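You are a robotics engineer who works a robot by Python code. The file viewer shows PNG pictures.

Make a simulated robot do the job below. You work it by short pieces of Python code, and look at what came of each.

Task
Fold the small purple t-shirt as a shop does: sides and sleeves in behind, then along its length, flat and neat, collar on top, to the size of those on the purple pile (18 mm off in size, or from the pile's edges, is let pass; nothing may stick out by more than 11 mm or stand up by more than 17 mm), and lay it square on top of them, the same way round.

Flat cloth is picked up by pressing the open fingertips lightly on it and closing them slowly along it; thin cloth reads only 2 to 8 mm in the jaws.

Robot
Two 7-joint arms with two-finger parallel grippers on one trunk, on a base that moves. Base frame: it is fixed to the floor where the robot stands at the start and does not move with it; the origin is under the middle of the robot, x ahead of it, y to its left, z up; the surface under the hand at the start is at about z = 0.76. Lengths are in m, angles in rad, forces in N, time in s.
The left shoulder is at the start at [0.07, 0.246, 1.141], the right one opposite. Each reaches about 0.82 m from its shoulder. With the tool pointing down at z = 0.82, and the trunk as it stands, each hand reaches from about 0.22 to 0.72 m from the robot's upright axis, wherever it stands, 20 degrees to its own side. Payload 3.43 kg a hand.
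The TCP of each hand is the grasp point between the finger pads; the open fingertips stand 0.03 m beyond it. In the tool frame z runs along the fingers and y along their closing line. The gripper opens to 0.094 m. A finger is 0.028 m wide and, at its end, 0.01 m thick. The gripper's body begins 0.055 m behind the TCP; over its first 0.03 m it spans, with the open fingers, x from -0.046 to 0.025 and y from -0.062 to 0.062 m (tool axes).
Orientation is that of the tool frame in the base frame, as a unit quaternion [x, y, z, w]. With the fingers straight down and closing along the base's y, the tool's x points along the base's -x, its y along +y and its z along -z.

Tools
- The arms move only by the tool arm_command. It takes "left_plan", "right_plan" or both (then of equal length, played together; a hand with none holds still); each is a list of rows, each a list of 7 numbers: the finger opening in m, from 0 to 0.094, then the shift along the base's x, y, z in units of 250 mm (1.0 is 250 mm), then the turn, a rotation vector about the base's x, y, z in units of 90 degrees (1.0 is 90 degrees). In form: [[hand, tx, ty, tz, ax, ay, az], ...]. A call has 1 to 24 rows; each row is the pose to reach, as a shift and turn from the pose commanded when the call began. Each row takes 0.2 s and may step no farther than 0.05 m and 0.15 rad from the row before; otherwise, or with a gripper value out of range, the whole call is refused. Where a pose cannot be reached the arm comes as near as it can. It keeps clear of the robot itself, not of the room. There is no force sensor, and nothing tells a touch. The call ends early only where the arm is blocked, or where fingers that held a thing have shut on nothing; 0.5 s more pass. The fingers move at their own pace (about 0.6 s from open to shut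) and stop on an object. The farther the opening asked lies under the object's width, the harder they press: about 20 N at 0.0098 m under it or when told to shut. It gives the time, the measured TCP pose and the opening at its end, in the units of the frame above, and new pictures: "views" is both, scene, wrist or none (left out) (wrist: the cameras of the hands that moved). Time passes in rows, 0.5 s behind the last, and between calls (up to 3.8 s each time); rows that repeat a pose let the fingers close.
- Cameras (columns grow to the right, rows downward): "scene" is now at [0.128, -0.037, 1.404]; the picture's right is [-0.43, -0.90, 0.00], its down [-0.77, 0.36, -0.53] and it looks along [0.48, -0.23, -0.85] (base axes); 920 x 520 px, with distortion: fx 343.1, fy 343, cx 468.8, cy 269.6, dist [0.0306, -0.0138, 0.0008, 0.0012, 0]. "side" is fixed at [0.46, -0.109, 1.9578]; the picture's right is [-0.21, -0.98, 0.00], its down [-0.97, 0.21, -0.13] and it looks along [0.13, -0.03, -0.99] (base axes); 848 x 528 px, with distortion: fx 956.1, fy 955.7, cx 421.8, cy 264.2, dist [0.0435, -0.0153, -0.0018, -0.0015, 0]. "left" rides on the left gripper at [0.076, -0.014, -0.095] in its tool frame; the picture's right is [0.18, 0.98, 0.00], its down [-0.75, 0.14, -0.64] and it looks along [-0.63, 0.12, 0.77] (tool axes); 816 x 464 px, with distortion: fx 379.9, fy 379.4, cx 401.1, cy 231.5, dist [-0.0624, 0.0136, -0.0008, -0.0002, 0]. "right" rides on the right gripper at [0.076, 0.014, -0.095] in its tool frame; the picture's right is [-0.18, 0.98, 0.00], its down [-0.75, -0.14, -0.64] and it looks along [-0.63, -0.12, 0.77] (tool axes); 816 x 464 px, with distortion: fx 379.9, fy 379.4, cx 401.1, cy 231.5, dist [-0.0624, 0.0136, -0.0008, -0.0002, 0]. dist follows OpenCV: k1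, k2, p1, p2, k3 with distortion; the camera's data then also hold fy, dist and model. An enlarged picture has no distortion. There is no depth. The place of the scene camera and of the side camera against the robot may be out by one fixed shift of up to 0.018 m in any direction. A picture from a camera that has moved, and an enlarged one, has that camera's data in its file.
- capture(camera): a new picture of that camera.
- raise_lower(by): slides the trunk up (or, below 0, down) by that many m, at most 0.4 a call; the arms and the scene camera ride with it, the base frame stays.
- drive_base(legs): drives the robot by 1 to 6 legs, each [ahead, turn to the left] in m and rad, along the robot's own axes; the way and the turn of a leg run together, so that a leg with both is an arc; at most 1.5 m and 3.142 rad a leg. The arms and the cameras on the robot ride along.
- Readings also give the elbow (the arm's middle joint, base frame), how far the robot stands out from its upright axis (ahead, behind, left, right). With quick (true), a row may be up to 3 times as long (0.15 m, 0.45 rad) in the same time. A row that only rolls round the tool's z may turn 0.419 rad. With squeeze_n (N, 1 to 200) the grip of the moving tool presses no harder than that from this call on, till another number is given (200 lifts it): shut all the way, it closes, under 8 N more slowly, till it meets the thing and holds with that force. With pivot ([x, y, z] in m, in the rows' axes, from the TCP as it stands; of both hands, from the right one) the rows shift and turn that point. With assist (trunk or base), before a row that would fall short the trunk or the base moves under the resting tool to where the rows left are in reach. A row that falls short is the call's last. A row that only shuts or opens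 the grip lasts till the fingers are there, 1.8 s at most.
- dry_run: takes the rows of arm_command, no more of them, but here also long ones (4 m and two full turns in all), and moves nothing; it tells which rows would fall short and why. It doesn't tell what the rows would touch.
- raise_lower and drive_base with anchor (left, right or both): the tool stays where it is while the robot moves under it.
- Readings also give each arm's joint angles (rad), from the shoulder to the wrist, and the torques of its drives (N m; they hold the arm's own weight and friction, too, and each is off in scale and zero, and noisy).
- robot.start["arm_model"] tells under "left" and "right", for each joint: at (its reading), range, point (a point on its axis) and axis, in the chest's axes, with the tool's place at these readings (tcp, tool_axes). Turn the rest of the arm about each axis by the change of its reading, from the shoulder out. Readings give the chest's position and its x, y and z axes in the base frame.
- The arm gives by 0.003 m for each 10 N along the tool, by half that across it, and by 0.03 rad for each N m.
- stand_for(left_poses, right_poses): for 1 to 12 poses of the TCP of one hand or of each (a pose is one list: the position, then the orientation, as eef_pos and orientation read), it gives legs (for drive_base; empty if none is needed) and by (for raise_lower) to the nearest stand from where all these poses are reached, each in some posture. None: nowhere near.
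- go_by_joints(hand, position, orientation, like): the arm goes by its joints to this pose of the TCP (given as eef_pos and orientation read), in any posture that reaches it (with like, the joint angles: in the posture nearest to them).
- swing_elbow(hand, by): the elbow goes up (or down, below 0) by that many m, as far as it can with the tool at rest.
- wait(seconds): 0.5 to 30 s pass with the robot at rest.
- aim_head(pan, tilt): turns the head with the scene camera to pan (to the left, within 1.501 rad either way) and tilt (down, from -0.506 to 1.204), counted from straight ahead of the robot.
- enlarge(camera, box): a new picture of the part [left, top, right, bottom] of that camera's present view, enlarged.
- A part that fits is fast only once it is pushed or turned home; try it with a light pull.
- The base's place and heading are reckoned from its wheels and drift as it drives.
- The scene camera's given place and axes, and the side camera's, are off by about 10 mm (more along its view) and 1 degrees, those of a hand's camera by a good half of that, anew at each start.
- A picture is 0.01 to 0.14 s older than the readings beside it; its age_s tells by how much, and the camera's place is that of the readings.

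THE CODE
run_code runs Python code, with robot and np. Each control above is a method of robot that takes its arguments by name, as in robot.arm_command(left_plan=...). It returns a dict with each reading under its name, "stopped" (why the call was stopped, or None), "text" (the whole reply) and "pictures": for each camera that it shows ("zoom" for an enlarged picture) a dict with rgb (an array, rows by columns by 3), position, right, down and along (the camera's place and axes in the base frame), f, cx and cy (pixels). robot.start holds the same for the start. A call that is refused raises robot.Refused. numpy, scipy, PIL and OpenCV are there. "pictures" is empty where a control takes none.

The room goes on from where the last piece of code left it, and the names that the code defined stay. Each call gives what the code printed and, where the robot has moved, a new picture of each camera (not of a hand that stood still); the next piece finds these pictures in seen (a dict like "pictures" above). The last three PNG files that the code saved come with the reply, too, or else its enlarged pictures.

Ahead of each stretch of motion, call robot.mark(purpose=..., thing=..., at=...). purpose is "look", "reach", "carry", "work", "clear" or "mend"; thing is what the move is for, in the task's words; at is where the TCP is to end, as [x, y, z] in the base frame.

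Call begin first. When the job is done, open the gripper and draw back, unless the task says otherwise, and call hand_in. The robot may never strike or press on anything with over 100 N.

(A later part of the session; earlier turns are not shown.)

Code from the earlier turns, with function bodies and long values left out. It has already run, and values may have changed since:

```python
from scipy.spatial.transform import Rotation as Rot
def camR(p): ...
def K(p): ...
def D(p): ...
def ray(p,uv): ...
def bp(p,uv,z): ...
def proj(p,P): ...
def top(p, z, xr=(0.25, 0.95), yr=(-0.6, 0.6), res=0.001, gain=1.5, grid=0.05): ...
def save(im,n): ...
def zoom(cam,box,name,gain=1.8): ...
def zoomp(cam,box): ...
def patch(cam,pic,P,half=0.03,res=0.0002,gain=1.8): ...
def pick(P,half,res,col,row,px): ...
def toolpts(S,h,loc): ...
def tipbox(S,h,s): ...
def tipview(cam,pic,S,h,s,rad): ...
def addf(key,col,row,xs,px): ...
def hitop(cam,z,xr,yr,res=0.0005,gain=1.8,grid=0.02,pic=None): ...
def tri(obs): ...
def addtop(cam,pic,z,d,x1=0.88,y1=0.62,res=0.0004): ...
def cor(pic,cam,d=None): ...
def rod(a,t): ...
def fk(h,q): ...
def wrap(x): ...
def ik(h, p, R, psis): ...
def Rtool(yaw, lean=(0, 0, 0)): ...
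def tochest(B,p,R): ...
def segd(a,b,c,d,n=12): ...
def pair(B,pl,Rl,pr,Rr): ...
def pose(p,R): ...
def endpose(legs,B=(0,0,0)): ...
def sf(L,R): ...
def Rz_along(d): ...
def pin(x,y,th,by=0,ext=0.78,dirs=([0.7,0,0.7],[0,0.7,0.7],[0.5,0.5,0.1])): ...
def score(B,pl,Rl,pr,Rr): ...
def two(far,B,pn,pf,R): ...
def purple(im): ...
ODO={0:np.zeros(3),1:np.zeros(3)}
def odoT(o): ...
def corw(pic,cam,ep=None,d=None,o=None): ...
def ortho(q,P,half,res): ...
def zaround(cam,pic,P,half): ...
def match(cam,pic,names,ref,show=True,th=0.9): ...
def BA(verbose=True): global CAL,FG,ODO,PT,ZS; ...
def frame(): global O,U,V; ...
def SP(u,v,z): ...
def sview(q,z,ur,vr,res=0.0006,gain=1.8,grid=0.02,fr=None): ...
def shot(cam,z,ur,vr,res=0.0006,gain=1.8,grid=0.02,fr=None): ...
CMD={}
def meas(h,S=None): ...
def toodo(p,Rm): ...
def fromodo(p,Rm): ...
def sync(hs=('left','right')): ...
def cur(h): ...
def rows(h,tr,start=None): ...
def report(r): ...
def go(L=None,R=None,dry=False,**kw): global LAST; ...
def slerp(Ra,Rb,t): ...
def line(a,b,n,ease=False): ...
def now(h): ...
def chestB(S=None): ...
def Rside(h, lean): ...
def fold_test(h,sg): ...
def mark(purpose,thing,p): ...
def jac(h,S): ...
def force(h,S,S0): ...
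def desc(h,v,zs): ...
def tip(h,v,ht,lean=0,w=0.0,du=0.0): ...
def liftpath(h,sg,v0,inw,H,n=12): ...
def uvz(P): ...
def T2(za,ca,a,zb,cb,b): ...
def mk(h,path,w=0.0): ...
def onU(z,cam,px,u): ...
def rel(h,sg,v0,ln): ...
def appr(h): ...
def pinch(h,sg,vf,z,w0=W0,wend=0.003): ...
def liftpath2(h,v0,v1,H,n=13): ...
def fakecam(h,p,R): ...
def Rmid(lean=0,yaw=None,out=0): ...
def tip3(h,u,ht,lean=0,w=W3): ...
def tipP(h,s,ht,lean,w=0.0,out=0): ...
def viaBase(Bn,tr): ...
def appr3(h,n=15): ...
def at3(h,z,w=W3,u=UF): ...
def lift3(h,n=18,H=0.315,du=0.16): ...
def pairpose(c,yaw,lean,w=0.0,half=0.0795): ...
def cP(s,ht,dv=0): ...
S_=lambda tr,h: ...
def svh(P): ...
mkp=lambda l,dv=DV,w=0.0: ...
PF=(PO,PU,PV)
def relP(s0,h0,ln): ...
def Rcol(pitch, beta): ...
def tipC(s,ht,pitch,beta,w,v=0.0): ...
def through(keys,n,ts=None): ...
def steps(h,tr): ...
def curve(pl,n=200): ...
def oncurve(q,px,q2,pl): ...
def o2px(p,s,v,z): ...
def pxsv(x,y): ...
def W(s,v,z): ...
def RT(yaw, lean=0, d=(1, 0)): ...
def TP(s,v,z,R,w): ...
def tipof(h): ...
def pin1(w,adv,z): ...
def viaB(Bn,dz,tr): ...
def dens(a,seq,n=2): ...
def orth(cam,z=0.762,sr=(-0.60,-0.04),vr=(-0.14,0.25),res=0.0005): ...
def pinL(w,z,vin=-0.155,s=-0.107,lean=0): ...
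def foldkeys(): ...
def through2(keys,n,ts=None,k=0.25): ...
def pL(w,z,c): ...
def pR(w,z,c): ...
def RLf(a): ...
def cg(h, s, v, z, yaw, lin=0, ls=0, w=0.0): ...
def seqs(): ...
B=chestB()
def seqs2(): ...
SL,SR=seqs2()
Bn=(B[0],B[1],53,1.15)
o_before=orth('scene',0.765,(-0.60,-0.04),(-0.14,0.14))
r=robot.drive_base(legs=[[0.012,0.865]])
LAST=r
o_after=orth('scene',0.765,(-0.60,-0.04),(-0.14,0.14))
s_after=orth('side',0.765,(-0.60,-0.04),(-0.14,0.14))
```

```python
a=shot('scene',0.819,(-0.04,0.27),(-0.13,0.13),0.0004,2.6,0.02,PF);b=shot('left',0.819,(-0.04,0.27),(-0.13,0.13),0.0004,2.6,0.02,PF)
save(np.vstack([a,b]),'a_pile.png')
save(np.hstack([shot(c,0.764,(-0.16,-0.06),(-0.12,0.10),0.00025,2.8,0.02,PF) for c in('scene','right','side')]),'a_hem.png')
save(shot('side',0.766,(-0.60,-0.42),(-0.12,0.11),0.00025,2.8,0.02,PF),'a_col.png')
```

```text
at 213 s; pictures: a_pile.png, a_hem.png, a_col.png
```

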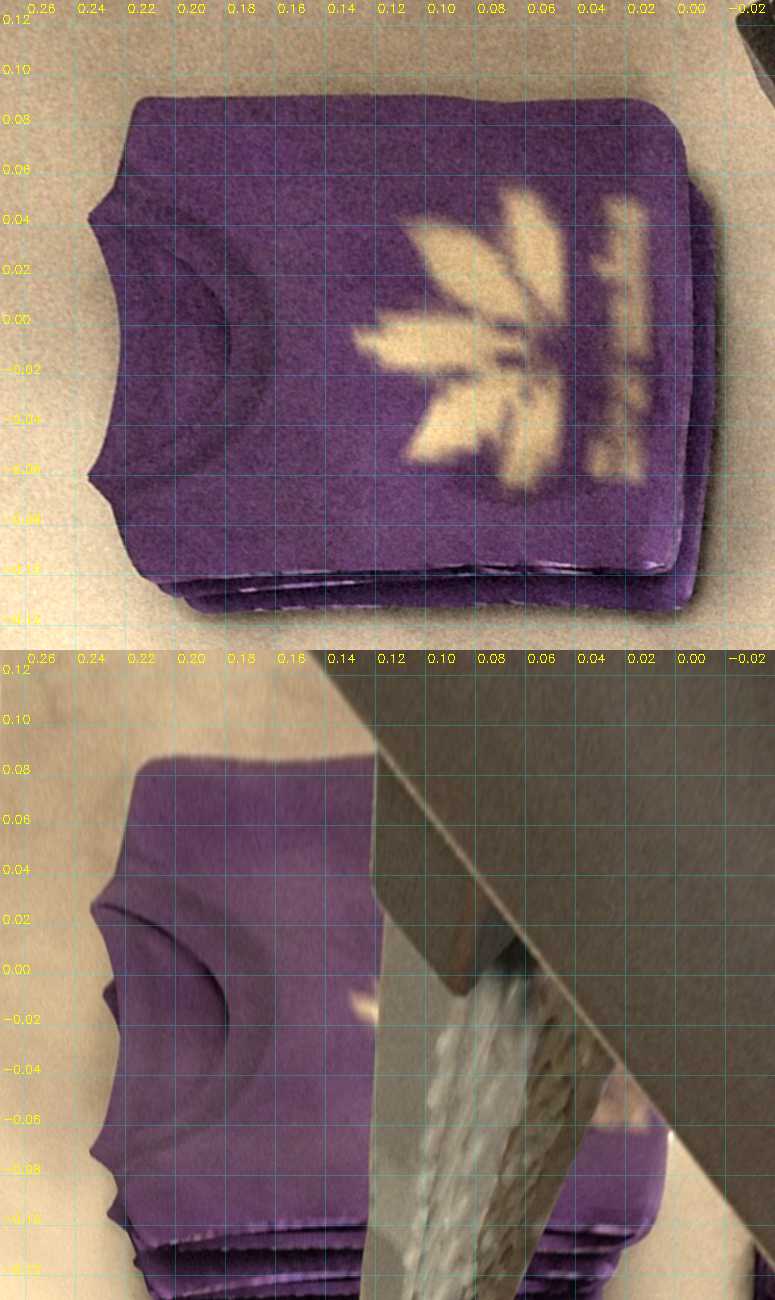

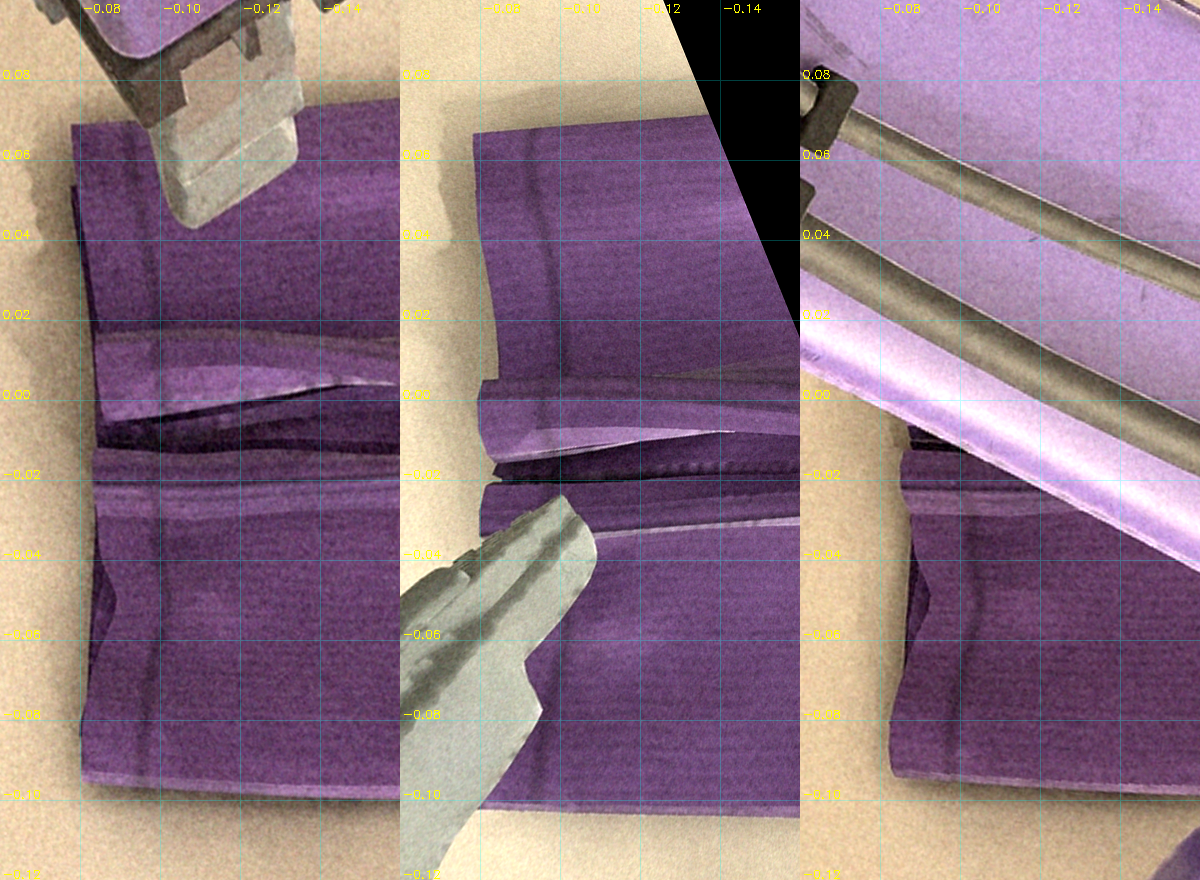

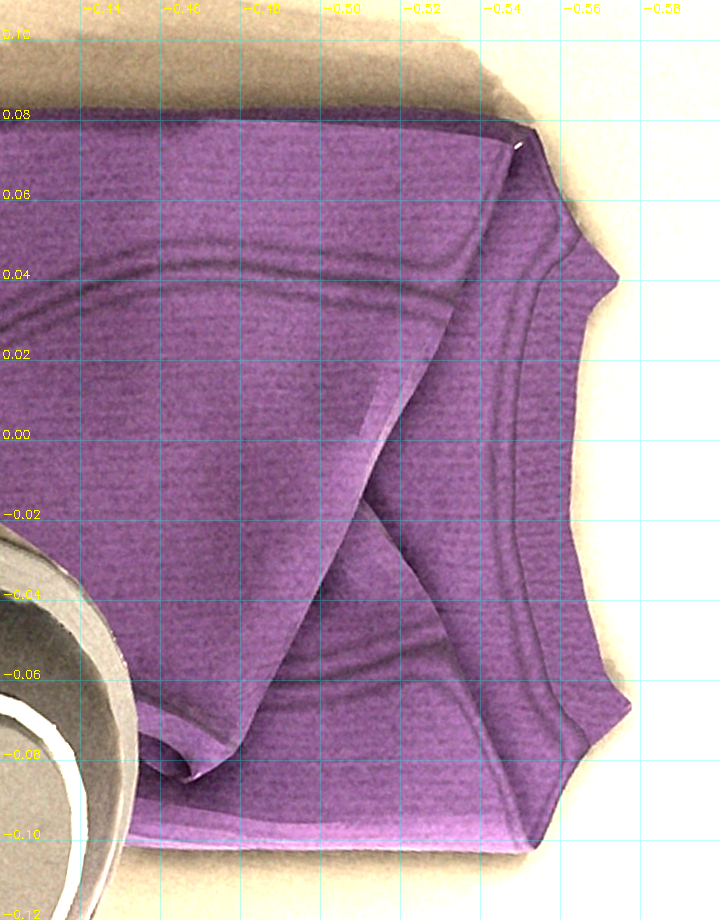

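```python
def diag(C,d,off,z,yaw,lean,w):
    d=np.array(d,float);d/=np.linalg.norm(d);c=np.array(C)+off*d
    return TP(c[0],c[1],z,RT(yaw,lean,d),w)
Cn=(-0.080,-0.097);Cf=(-0.078,0.0675);dn=(-1,1);df=(-1,-1)
hovR=diag(Cf,df,0.015,0.895,135,7,0.0405);hovL=diag(Cn,dn,0.015,0.895,45,7,0.04)
B=chestB();print(B)
sol=[x for x in ik('right',*tochest(B,hovR[1],hovR[2]),np.radians([20,30,40,50])) if x['sg']<0]
for x in sol: print(np.degrees(x['psi']),x['q'].round(2))
qa=np.array(LAST['right_joint angles']);qb=sol[1]['q']
Rb=rod([0,0,1],np.radians(B[2]))
for t in np.linspace(0,1,9):
    p,R,P,A=fk('right',qa+(qb-qa)*t);pw=Rb@(p+0.03*R[:,2])+[B[0],B[1],B[3]];cam=Rb@(p+R@[0.076,0.014,-0.095])+[B[0],B[1],B[3]]
    print(round(t,2),pw.round(3),(Rb@R[:,2]).round(2),cam.round(2))
```

```text
(np.float64(0.3305869252121481), np.float64(0.05584094349550043), np.float64(46.283410730157584), np.float64(1.2346))
20.0 [ 2.32  0.22  0.25  2.   -0.46 -0.65 -0.72]
29.999999999999996 [ 2.27  0.37  0.35  2.   -0.68 -0.76 -0.51]
40.0 [ 2.2   0.51  0.45  2.   -0.84 -0.9  -0.36]
50.0 [ 2.11  0.64  0.58  2.   -0.95 -1.05 -0.24]
50.0 [-1.03  2.5  -2.56  2.   -0.95 -1.05 -0.24]
0.0 [0.721 0.192 0.876] [ 0.  0. -1.] [0.75 0.12 1.  ]
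0.12 [0.731 0.227 0.877] [ 0.03  0.13 -0.99] [0.76 0.14 0.99]
0.25 [0.747 0.251 0.882] [ 0.09  0.21 -0.97] [0.77 0.16 0.99]
0.38 [0.765 0.263 0.886] [ 0.15  0.23 -0.96] [0.78 0.17 0.99]
0.5 [0.781 0.264 0.889] [ 0.19  0.2  -0.96] [0.79 0.17 1.  ]
0.62 [0.79  0.255 0.89 ] [ 0.2   0.14 -0.97] [0.8  0.17 1.01]
0.75 [0.789 0.241 0.89 ] [ 0.16  0.06 -0.99] [0.8  0.16 1.01]
0.88 [0.778 0.227 0.891] [ 0.06 -0.02 -1.  ] [0.81 0.16 1.02]
1.0 [0.757 0.216 0.896] [-0.09 -0.08 -0.99] [0.81 0.16 1.02]
at 213 s; pictures: none, as the robot has not moved
```

```python
mark('reach','hem corners of the small purple t-shirt',hovR[1]-[0,0,0.08])
p,R=toodo(hovR[1],hovR[2])
r=robot.go_by_joints(hand='right',position=[float(x) for x in p],orientation=[float(x) for x in Rot.from_matrix(R).as_quat()],like=[float(x) for x in qb]);LAST=r;print(r['stopped'])
CMD['right']=(p,R);report(r)
tl=through([now('left'),cg('left',-0.02,-0.16,0.895,8,8,0,0.04),hovL],14);print(steps('left',tl))
d=go(L=tl,dry=True)
if 'every row' in d['text']:
    r=go(L=tl)
    r=robot.raise_lower(by=-0.075);LAST=r;print(r['stopped'])
    for h in('left','right'): CMD[h]=(CMD[h][0]-[0,0,0.075],CMD[h][1])
    report(r)
```

```text
None
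t 216.4 stopped None
left [0.4677 0.4109 0.9103] err mm [0.  0.1 0. ] deg [0.  0.1 0. ] w 0.0402 q [1.08, 0.962, 1.585, 2.306, -1.607, -1.742, 0.278] tq [9.99, 2.82, 6.5, 3.65, -0.17, -0.1, 0.22] elb [0.159, 0.55, 1.14]
right [0.7596 0.2198 0.9239] err mm [ 0.3  0.8 -0.5] deg [-0.  -0.2  0.1] w 0.0405 q [2.262, 0.333, 0.333, 1.997, -0.667, -0.731, -0.536] tq [13.15, -0.08, 3.59, -2.68, 0.06, -0.12, 0.03] elb [0.78, 0.043, 1.384]
chest [0.3324, 0.0552, 1.2341]
(np.float64(0.022), np.float64(0.154))
dry: every row is in reach
Traceback (most recent call last):
  File "code129", line 9, in <module>
    r=go(L=tl)
  File "code25", line 33, in go
    r=robot.arm_command(**a,**kw);LAST=r
Refused: row 5 steps farther than a row can; nothing moved
at 216 s; pictures: scene, right, side
```

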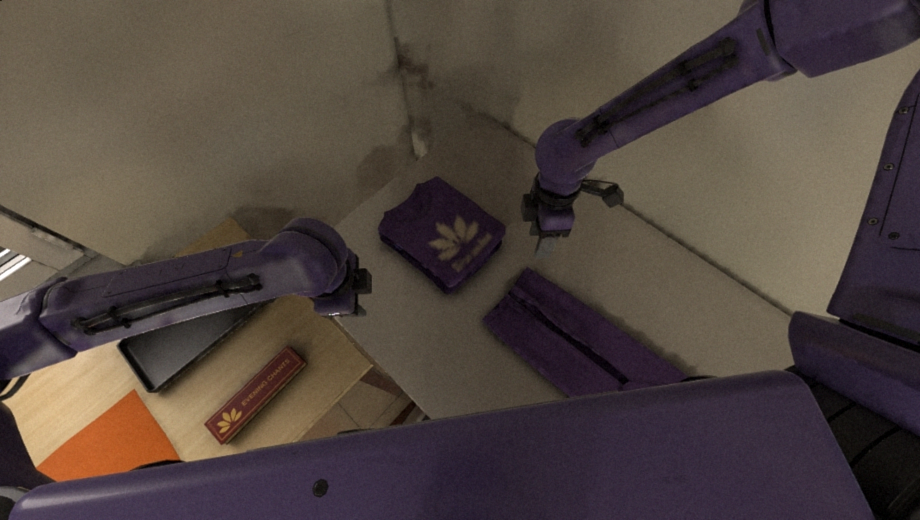

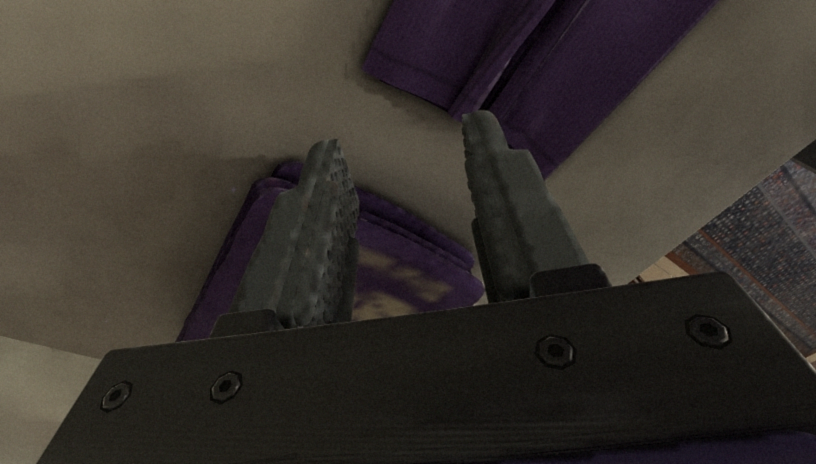

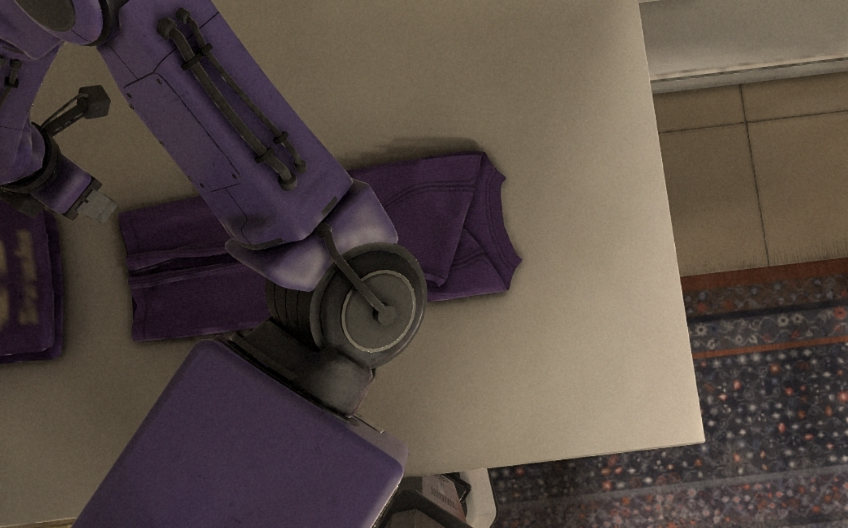

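```python
tl=through2([now('left'),cg('left',-0.015,-0.16,0.895,1,7,0,0.04),hovL],15,k=0.3);print(steps('left',tl))
d=go(L=tl,dry=True)
if 'every row' in d['text']:
    r=go(L=tl)
    r=robot.raise_lower(by=-0.075);LAST=r;print(r['stopped'])
    for h in('left','right'): CMD[h]=(CMD[h][0]-[0,0,0.075],CMD[h][1])
    report(r)
    save(np.hstack([shot(c,0.764,(-0.15,-0.05),(-0.13,0.10),0.00025,2.8,0.02,PF) for c in('scene','left','right')]),'a_hem.png')
```

```text
(np.float64(0.019), np.float64(0.121))
dry: every row is in reach
t 220.0 stopped None
left [0.6111 0.2247 0.9243] err mm [ 0.1 -0.  -0.1] deg [0.1 0.1 0.1] w 0.0402 q [1.145, 0.192, 1.548, 1.894, -1.447, -1.789, 2.183] tq [12.42, -1.89, 7.64, 3.91, -0.13, -0.05, 0.23] elb [0.366, 0.485, 1.109]
right [0.7602 0.2191 0.9241] err mm [ 0.9  0.1 -0.3] deg [ 0.1 -0.3  0.1] w 0.0405 q [2.262, 0.335, 0.332, 1.997, -0.667, -0.731, -0.536] tq [13.15, 0.02, 3.71, -2.53, 0.09, -0.14, -0.03] elb [0.781, 0.043, 1.384]
chest [0.3324, 0.0552, 1.2342]
None
t 221.6 stopped None
left [0.6108 0.2243 0.8501] err mm [-0.2 -0.4  0.7] deg [0.1 0.  0.1] w 0.0402 q [1.136, 0.192, 1.553, 1.894, -1.452, -1.798, 2.187] tq [11.59, -2.03, 7.64, 3.36, -0.14, 0.12, 0.2] elb [0.366, 0.484, 1.033]
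right [0.7598 0.2187 0.8498] err mm [ 0.5 -0.3  0.4] deg [ 0.1 -0.3  0.1] w 0.0405 q [2.26, 0.34, 0.333, 1.998, -0.675, -0.733, -0.531] tq [12.89, -0.82, 3.53, -2.85, -0.01, -0.05, -0.02] elb [0.781, 0.042, 1.309]
chest [0.3322, 0.0549, 1.1603]
at 222 s; pictures: scene, right, left, side, a_hem.png
```

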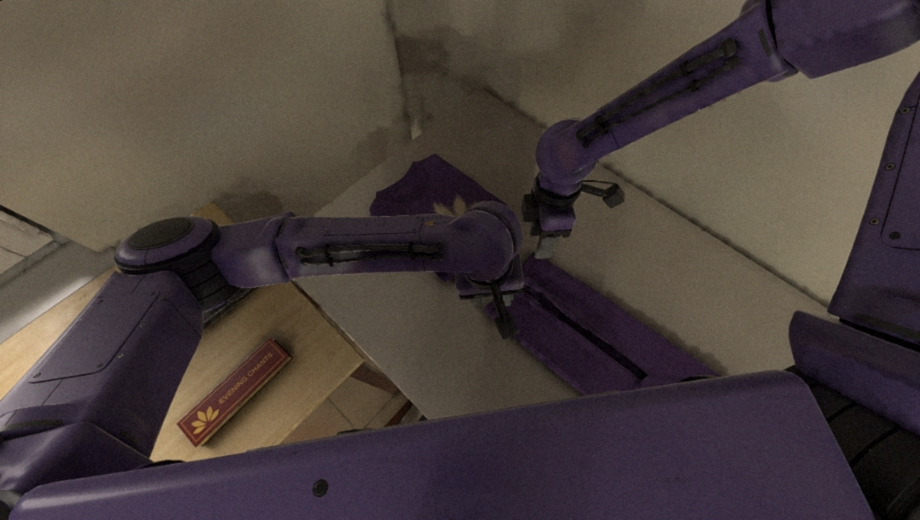

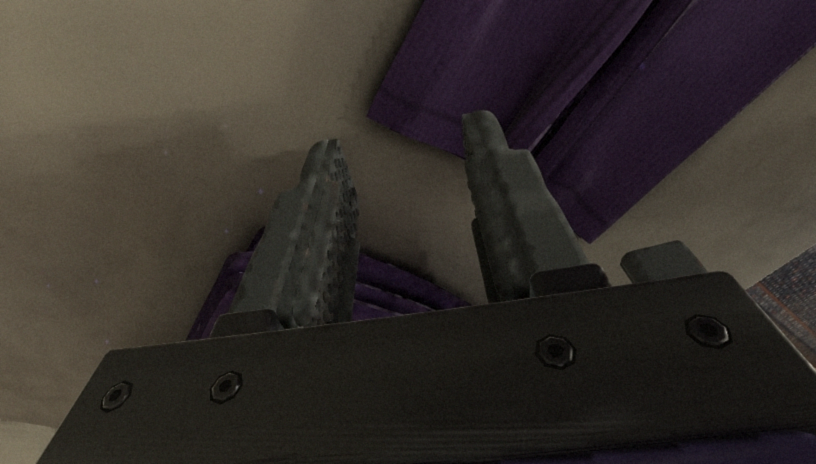

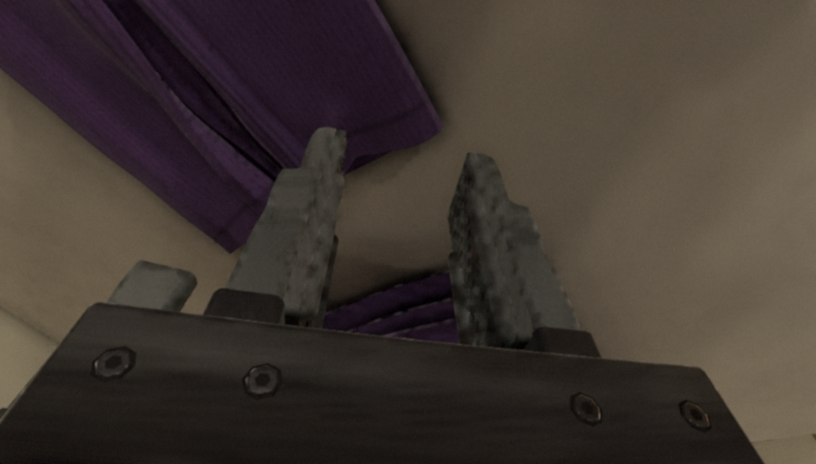

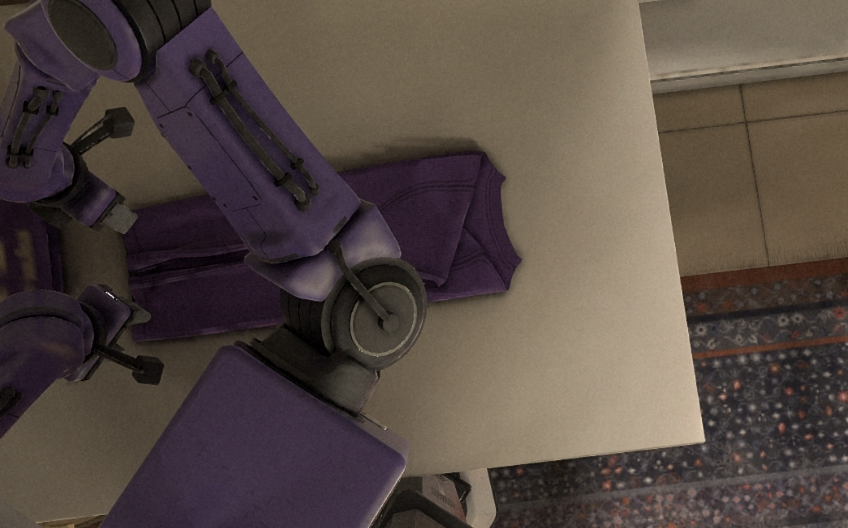

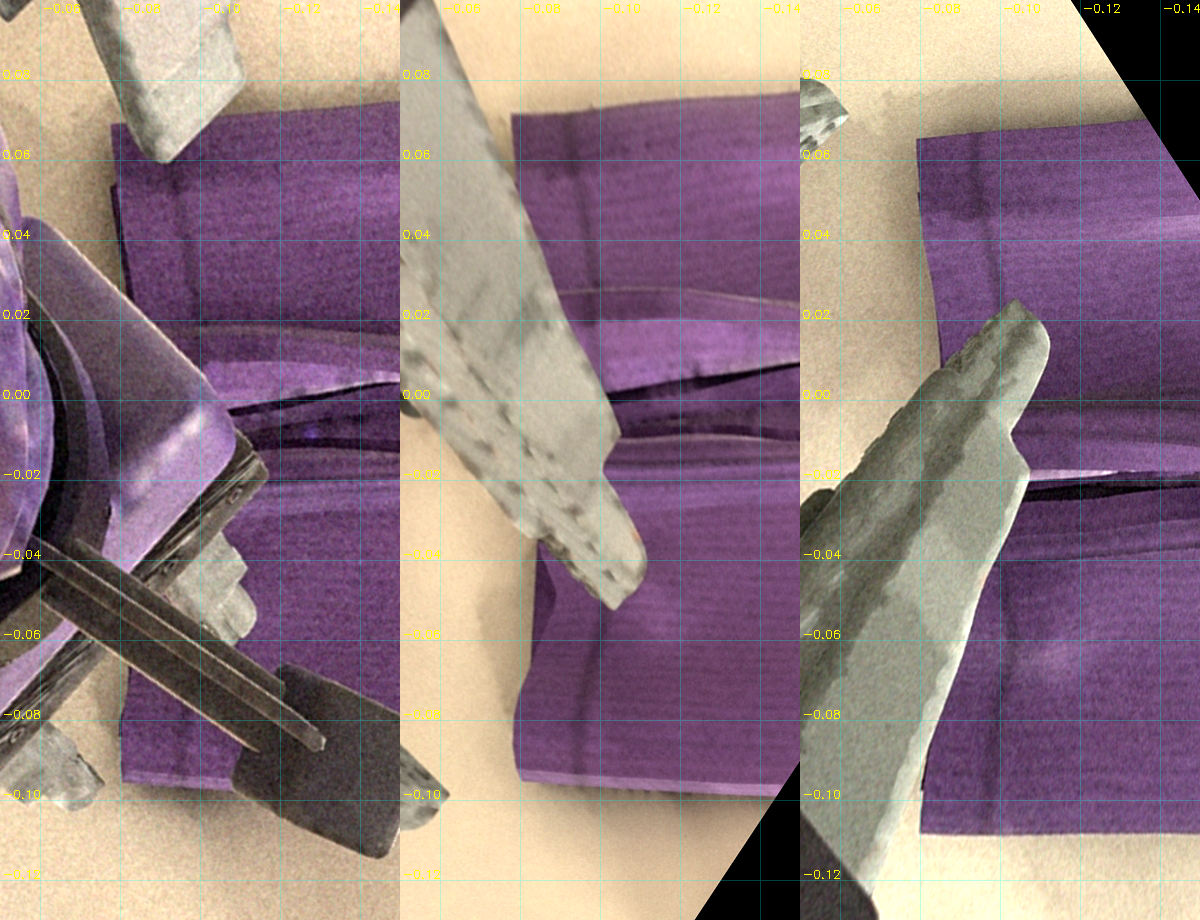

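```python
HOV=LAST
Cn=(-0.080,-0.096);Cf=(-0.079,0.067)
def cpinch(C,d,yaw,w0=0.04,off=0.0175,off1=None):
    off1=off if off1 is None else off1
    t=[diag(C,d,off,z,yaw,7,w0) for z in(0.80,0.782,0.770,0.764,0.7608,0.7608)]
    ws=[w0-(w0-0.013)*k/4 for k in(1,2,3,4)]
    t+=[diag(C,d,off+(off1-off)*(w0-w)/w0,0.7608+0.0012*(w0-w)/w0,yaw,7,w) for w in ws]+[diag(C,d,off1,0.762,yaw,7,0)]*3
    return t
tl=cpinch(Cn,dn,45);tr=cpinch(Cf,df,135)
def hemkeys(a,b):
    kL=[a,cg('left',-0.078,-0.082,0.805,45,8,-2),cg('left',-0.03,-0.079,0.865,45,10,5),cg('left',0.06,-0.075,0.897,45,10,12),cg('left',0.145,-0.073,0.88,45,10,16),cg('left',0.19,-0.0725,0.838,45,10,16)]
    kR=[b,cg('right',-0.077,0.056,0.805,135,7,-2),cg('right',-0.03,0.060,0.865,135,7,5),cg('right',0.06,0.064,0.897,135,7,12),cg('right',0.145,0.066,0.88,135,6,16),cg('right',0.19,0.0665,0.838,135,6,16)]
    ts=[0,0.14,0.34,0.58,0.81,1]
    return through2(kL,22,ts,0.45),through2(kR,22,ts,0.45)
cL,cR=hemkeys(tl[-1],tr[-1]);print(steps('left',tl+cL),steps('right',tr+cR))
d=go(L=tl[:5]+[tl[-1]]+cL[3:][::1][:18],R=tr[:5]+[tr[-1]]+cR[3:][:18],dry=True)
d2=go(L=[tl[-1]]+cL,R=[tr[-1]]+cR,dry=True)
if 'every row' in d['text'] and 'every row' in d2['text']:
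    mark('reach','hem corners of the small purple t-shirt',tr[-1][1])
    r=go(L=tl,R=tr);print(force('left',r,HOV),force('right',r,HOV))
    _=zoom('left',[250,40,560,260],'a_l.png',3.0)
    _=zoom('right',[250,20,560,260],'a_r.png',3.0)
```

```text
(np.float64(0.022), np.float64(0.034)) (np.float64(0.022), np.float64(0.034))
dry: every row is in reach
dry: every row is in reach
t 230.1 stopped None
left [0.6133 0.2219 0.7936] err mm [-0.4 -0.9  2.2] deg [-0.4 -0.2  0.2] w 0.0042 q [1.037, 0.182, 1.497, 1.796, -1.609, -1.681, 2.082] tq [10.68, -0.54, 5.68, 3.17, -0.13, -0.35, 0.24] elb [0.358, 0.472, 1.005]
right [0.7562 0.216  0.793 ] err mm [-0.7 -0.4  1.6] deg [-0.2  0.2  0.2] w 0.005 q [2.093, 0.283, 0.312, 1.915, -0.747, -0.614, -0.538] tq [12.5, -0.06, 2.6, -2.31, -0.11, 0.04, -0.01] elb [0.788, 0.072, 1.271]
chest [0.3315, 0.0544, 1.1601]
[ 1.9 -4.6  1.5] [ 1.5  2.2 -0.8]
at 230 s; pictures: scene, right, left, side, a_l.png, a_r.png
```

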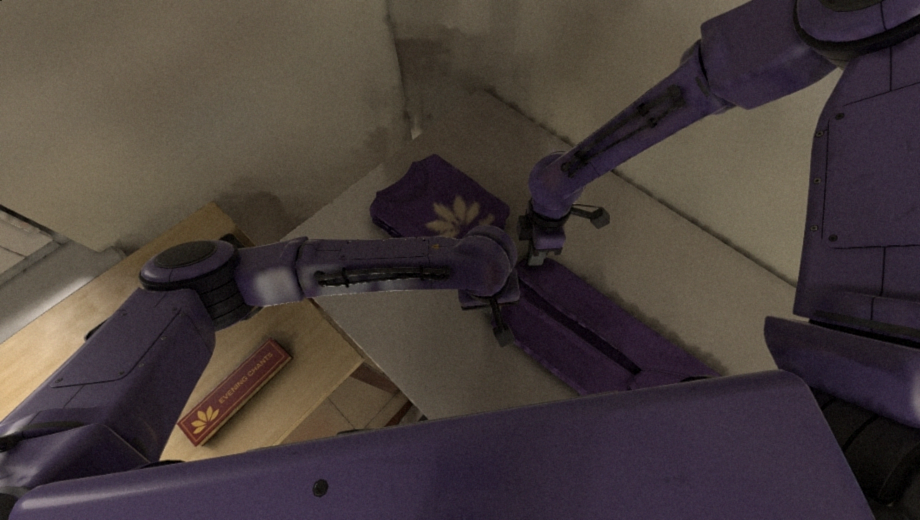

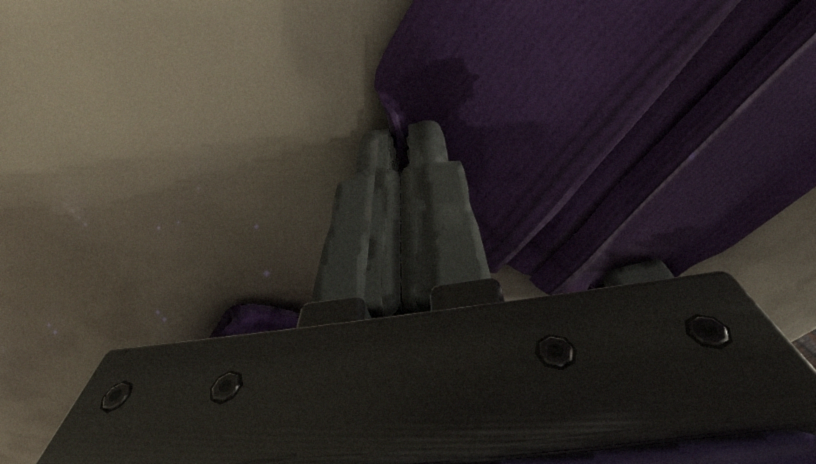

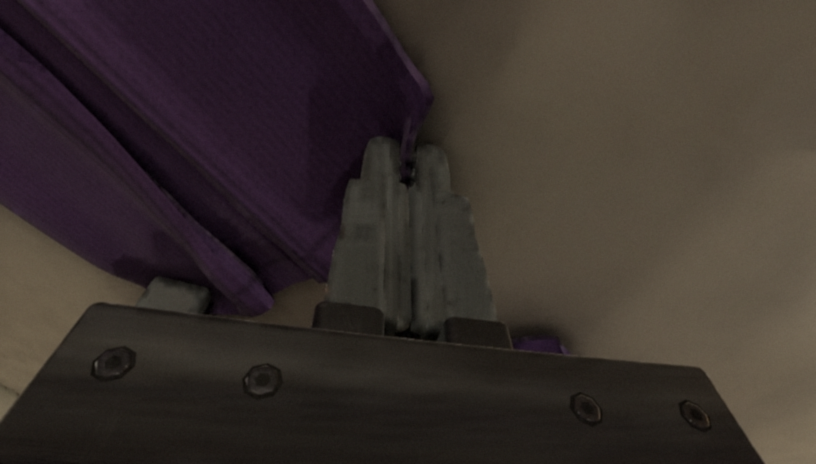

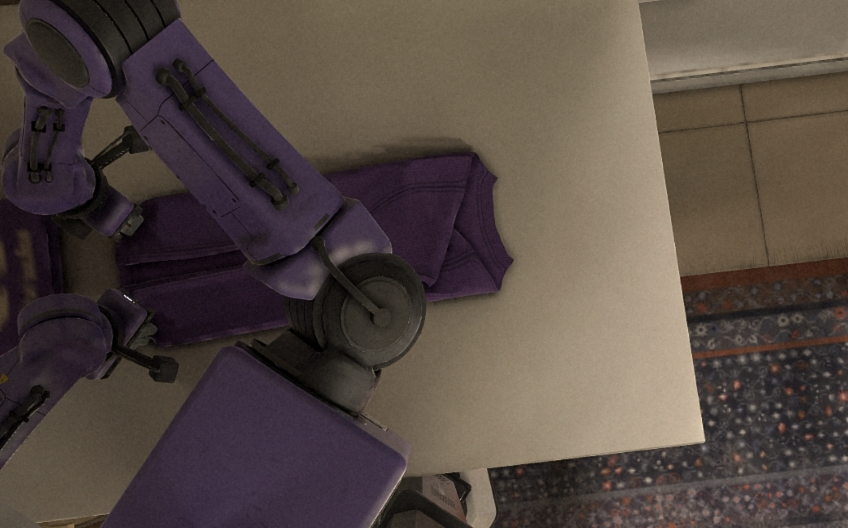

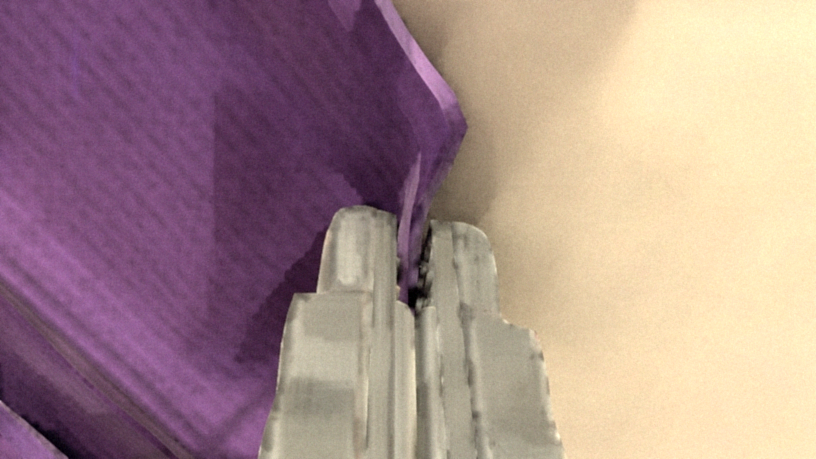

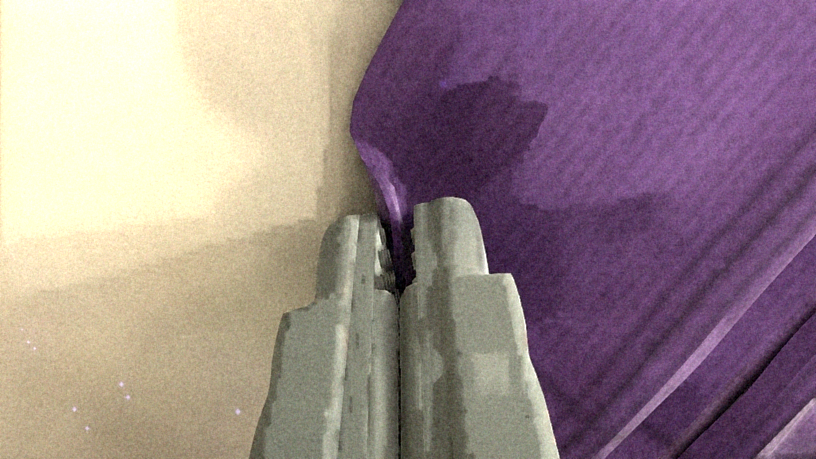

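```python
cL,cR=hemkeys(now('left'),now('right'))
mark('carry','hem of the small purple t-shirt onto the purple pile',cR[-1][1])
r=go(L=cL,R=cR)
save(shot('scene',0.826,(-0.10,0.29),(-0.15,0.15),0.0004,2.6,0.02,PF),'a_pile.png')
save(shot('side',0.766,(-0.30,0.03),(-0.14,0.14),0.0004,2.6,0.02,PF),'a_side.png')
```

```text
t 235.0 stopped None
left [0.6364 0.4936 0.8661] err mm [-0.2 -0.1  0.1] deg [-0.1 -0.2 -0. ] w 0.0041 q [1.211, 0.55, 1.662, 1.747, -1.672, -1.749, 1.682] tq [14.96, 1.76, 8.37, 2.33, -0.52, -0.15, 0.19] elb [0.282, 0.541, 1.065]
right [0.7838 0.4858 0.8665] err mm [ 0.3 -0.1  0.2] deg [-0.1 -0.   0.1] w 0.0043 q [1.829, 0.066, 0.689, 1.094, -0.452, -0.857, -0.696] tq [18.21, 0.85, 4.59, -4.7, 0.03, 0.3, 0.01] elb [0.757, 0.142, 1.206]
chest [0.3323, 0.0553, 1.1594]
at 235 s; pictures: scene, right, left, side, a_pile.png, a_side.png
```

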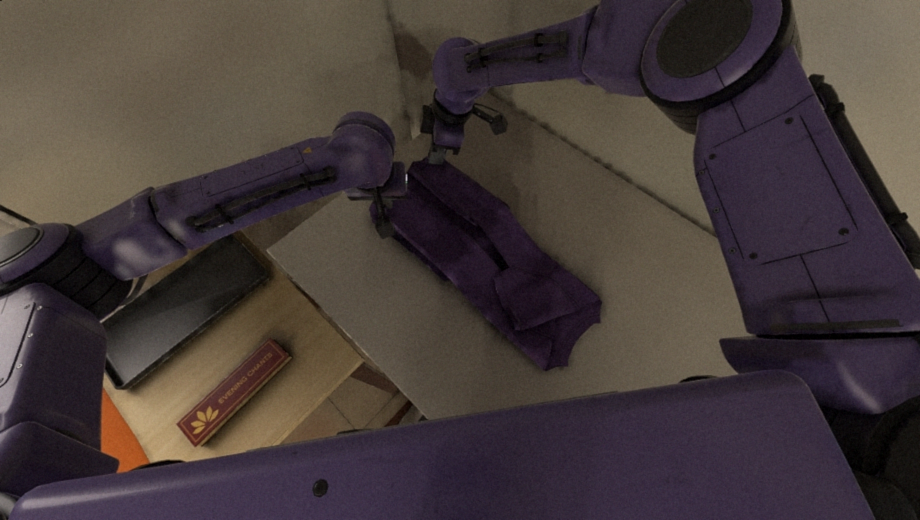

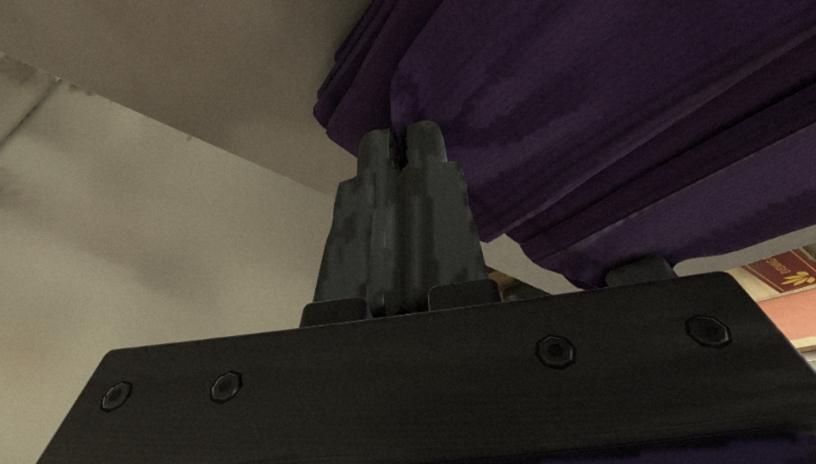

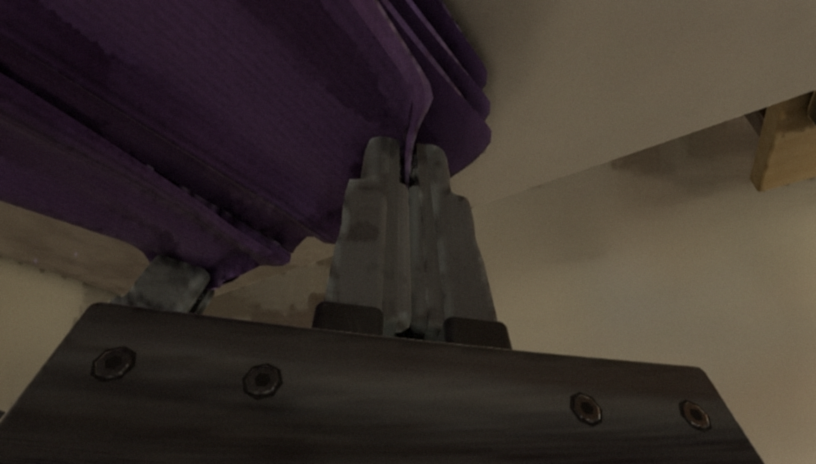

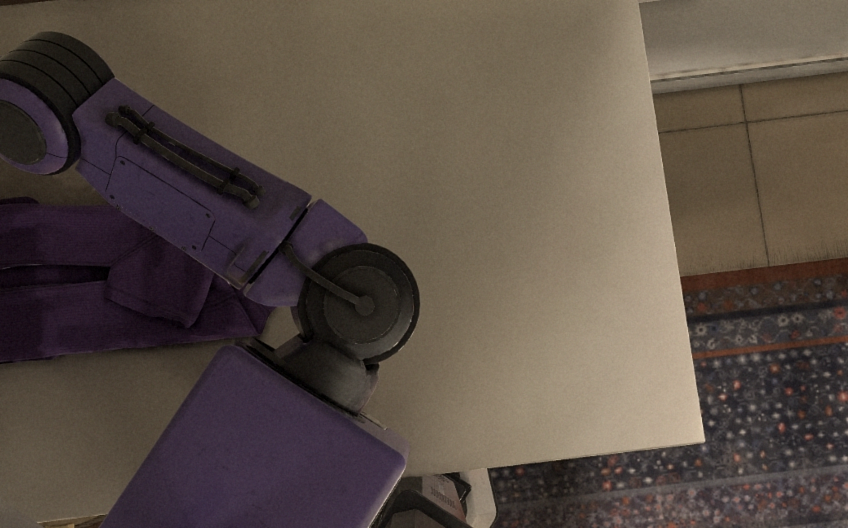

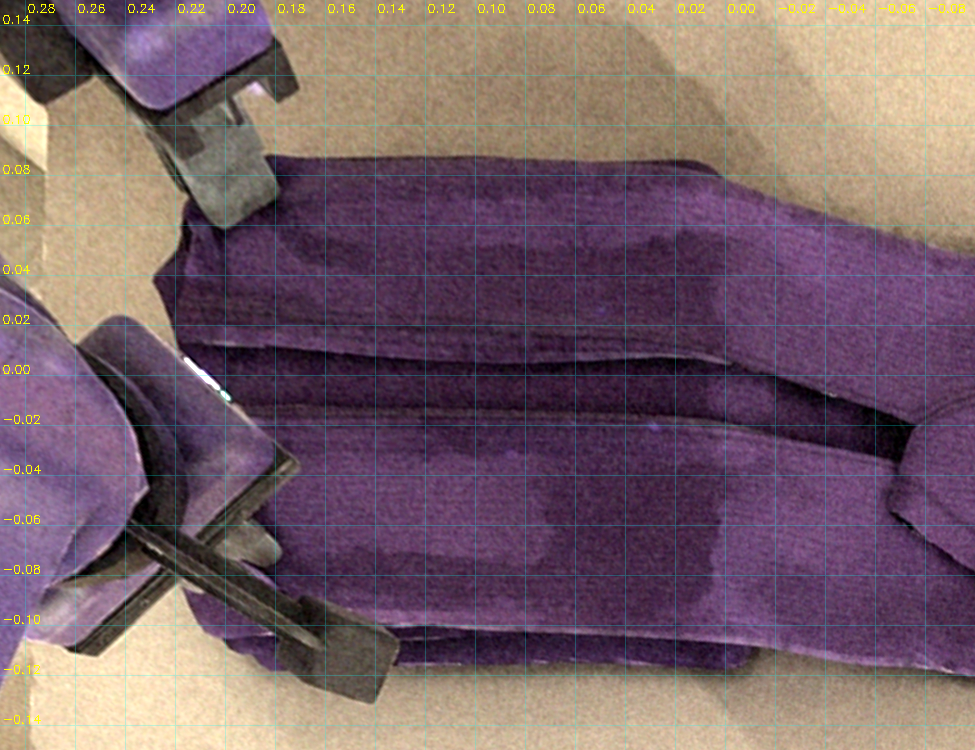

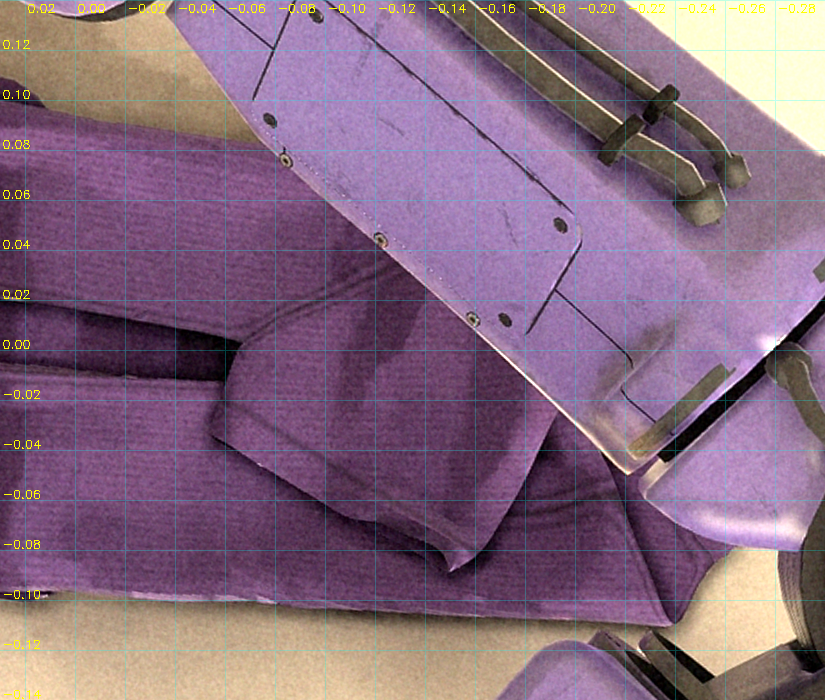

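```python
def relc(h,s,v,z,yaw,lin,ls,out,yaw2):
    o=np.array(out,float)/np.linalg.norm(out)
    t=[cg(h,s-0.001,v-0.001,z+0.003,yaw,lin,ls),cg(h,s,v,z,yaw,lin,ls)]
    for w,dz in((0.014,0.0),(0.026,0.001),(0.036,0.003)): t.append(cg(h,s+o[0]*w*0.45,v+o[1]*w*0.45,z+dz,yaw,lin,ls,w))
    s1=s+o[0]*0.016;v1=v+o[1]*0.016
    t+=[cg(h,s1,v1,z+0.012,yaw,lin,ls,0.04),cg(h,s1-0.004,v1,z+0.028,yaw,lin,ls,0.04),cg(h,s1-0.018,v1,z+0.046,yaw+(yaw2-yaw)*0.2,lin,ls,0.04),cg(h,s1-0.045,v1,z+0.06,yaw+(yaw2-yaw)*0.55,lin,ls,0.04),cg(h,s1-0.08,v1,z+0.068,yaw2,lin,ls,0.04)]
    return t
tl=relc('left',0.193,-0.0695,0.8325,45,10,16,(1,-1),30);tr=relc('right',0.193,0.0695,0.8325,135,6,16,(1,1),150)
print(steps('left',tl),steps('right',tr));d=go(L=tl,R=tr,dry=True)
if 'every row' in d['text']:
    mark('clear','hem of the small purple t-shirt',tr[-1][1])
    r=go(L=tl,R=tr)
    save(shot('scene',0.826,(-0.04,0.29),(-0.15,0.15),0.0004,2.6,0.02,PF),'a_pile.png')
    save(shot('scene',0.766,(-0.30,-0.04),(-0.14,0.14),0.0003,2.6,0.02,PF),'a_col.png')
```

```text
(np.float64(0.036), np.float64(0.118)) (np.float64(0.036), np.float64(0.118))
dry: every row is in reach
t 238.0 stopped None
left [0.6243 0.429  0.9287] err mm [-0.5  0.4  0.2] deg [-0.1  0.2 -0.1] w 0.0405 q [1.339, 0.51, 1.655, 1.934, -1.454, -1.969, 1.705] tq [14.33, 0.27, 8.52, 1.69, -0.32, -0.17, 0.2] elb [0.299, 0.544, 1.096]
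right [0.7949 0.4201 0.9284] err mm [ 0.5  0.5 -0.4] deg [-0. -0. -0.] w 0.0397 q [2.075, 0.298, 0.684, 1.477, -0.552, -0.836, -0.88] tq [17.36, 1.21, 5.48, -4.1, 0.04, 0.21, 0.02] elb [0.786, 0.075, 1.271]
chest [0.3324, 0.0556, 1.1598]
at 238 s; pictures: scene, right, left, side, a_pile.png, a_col.png
```

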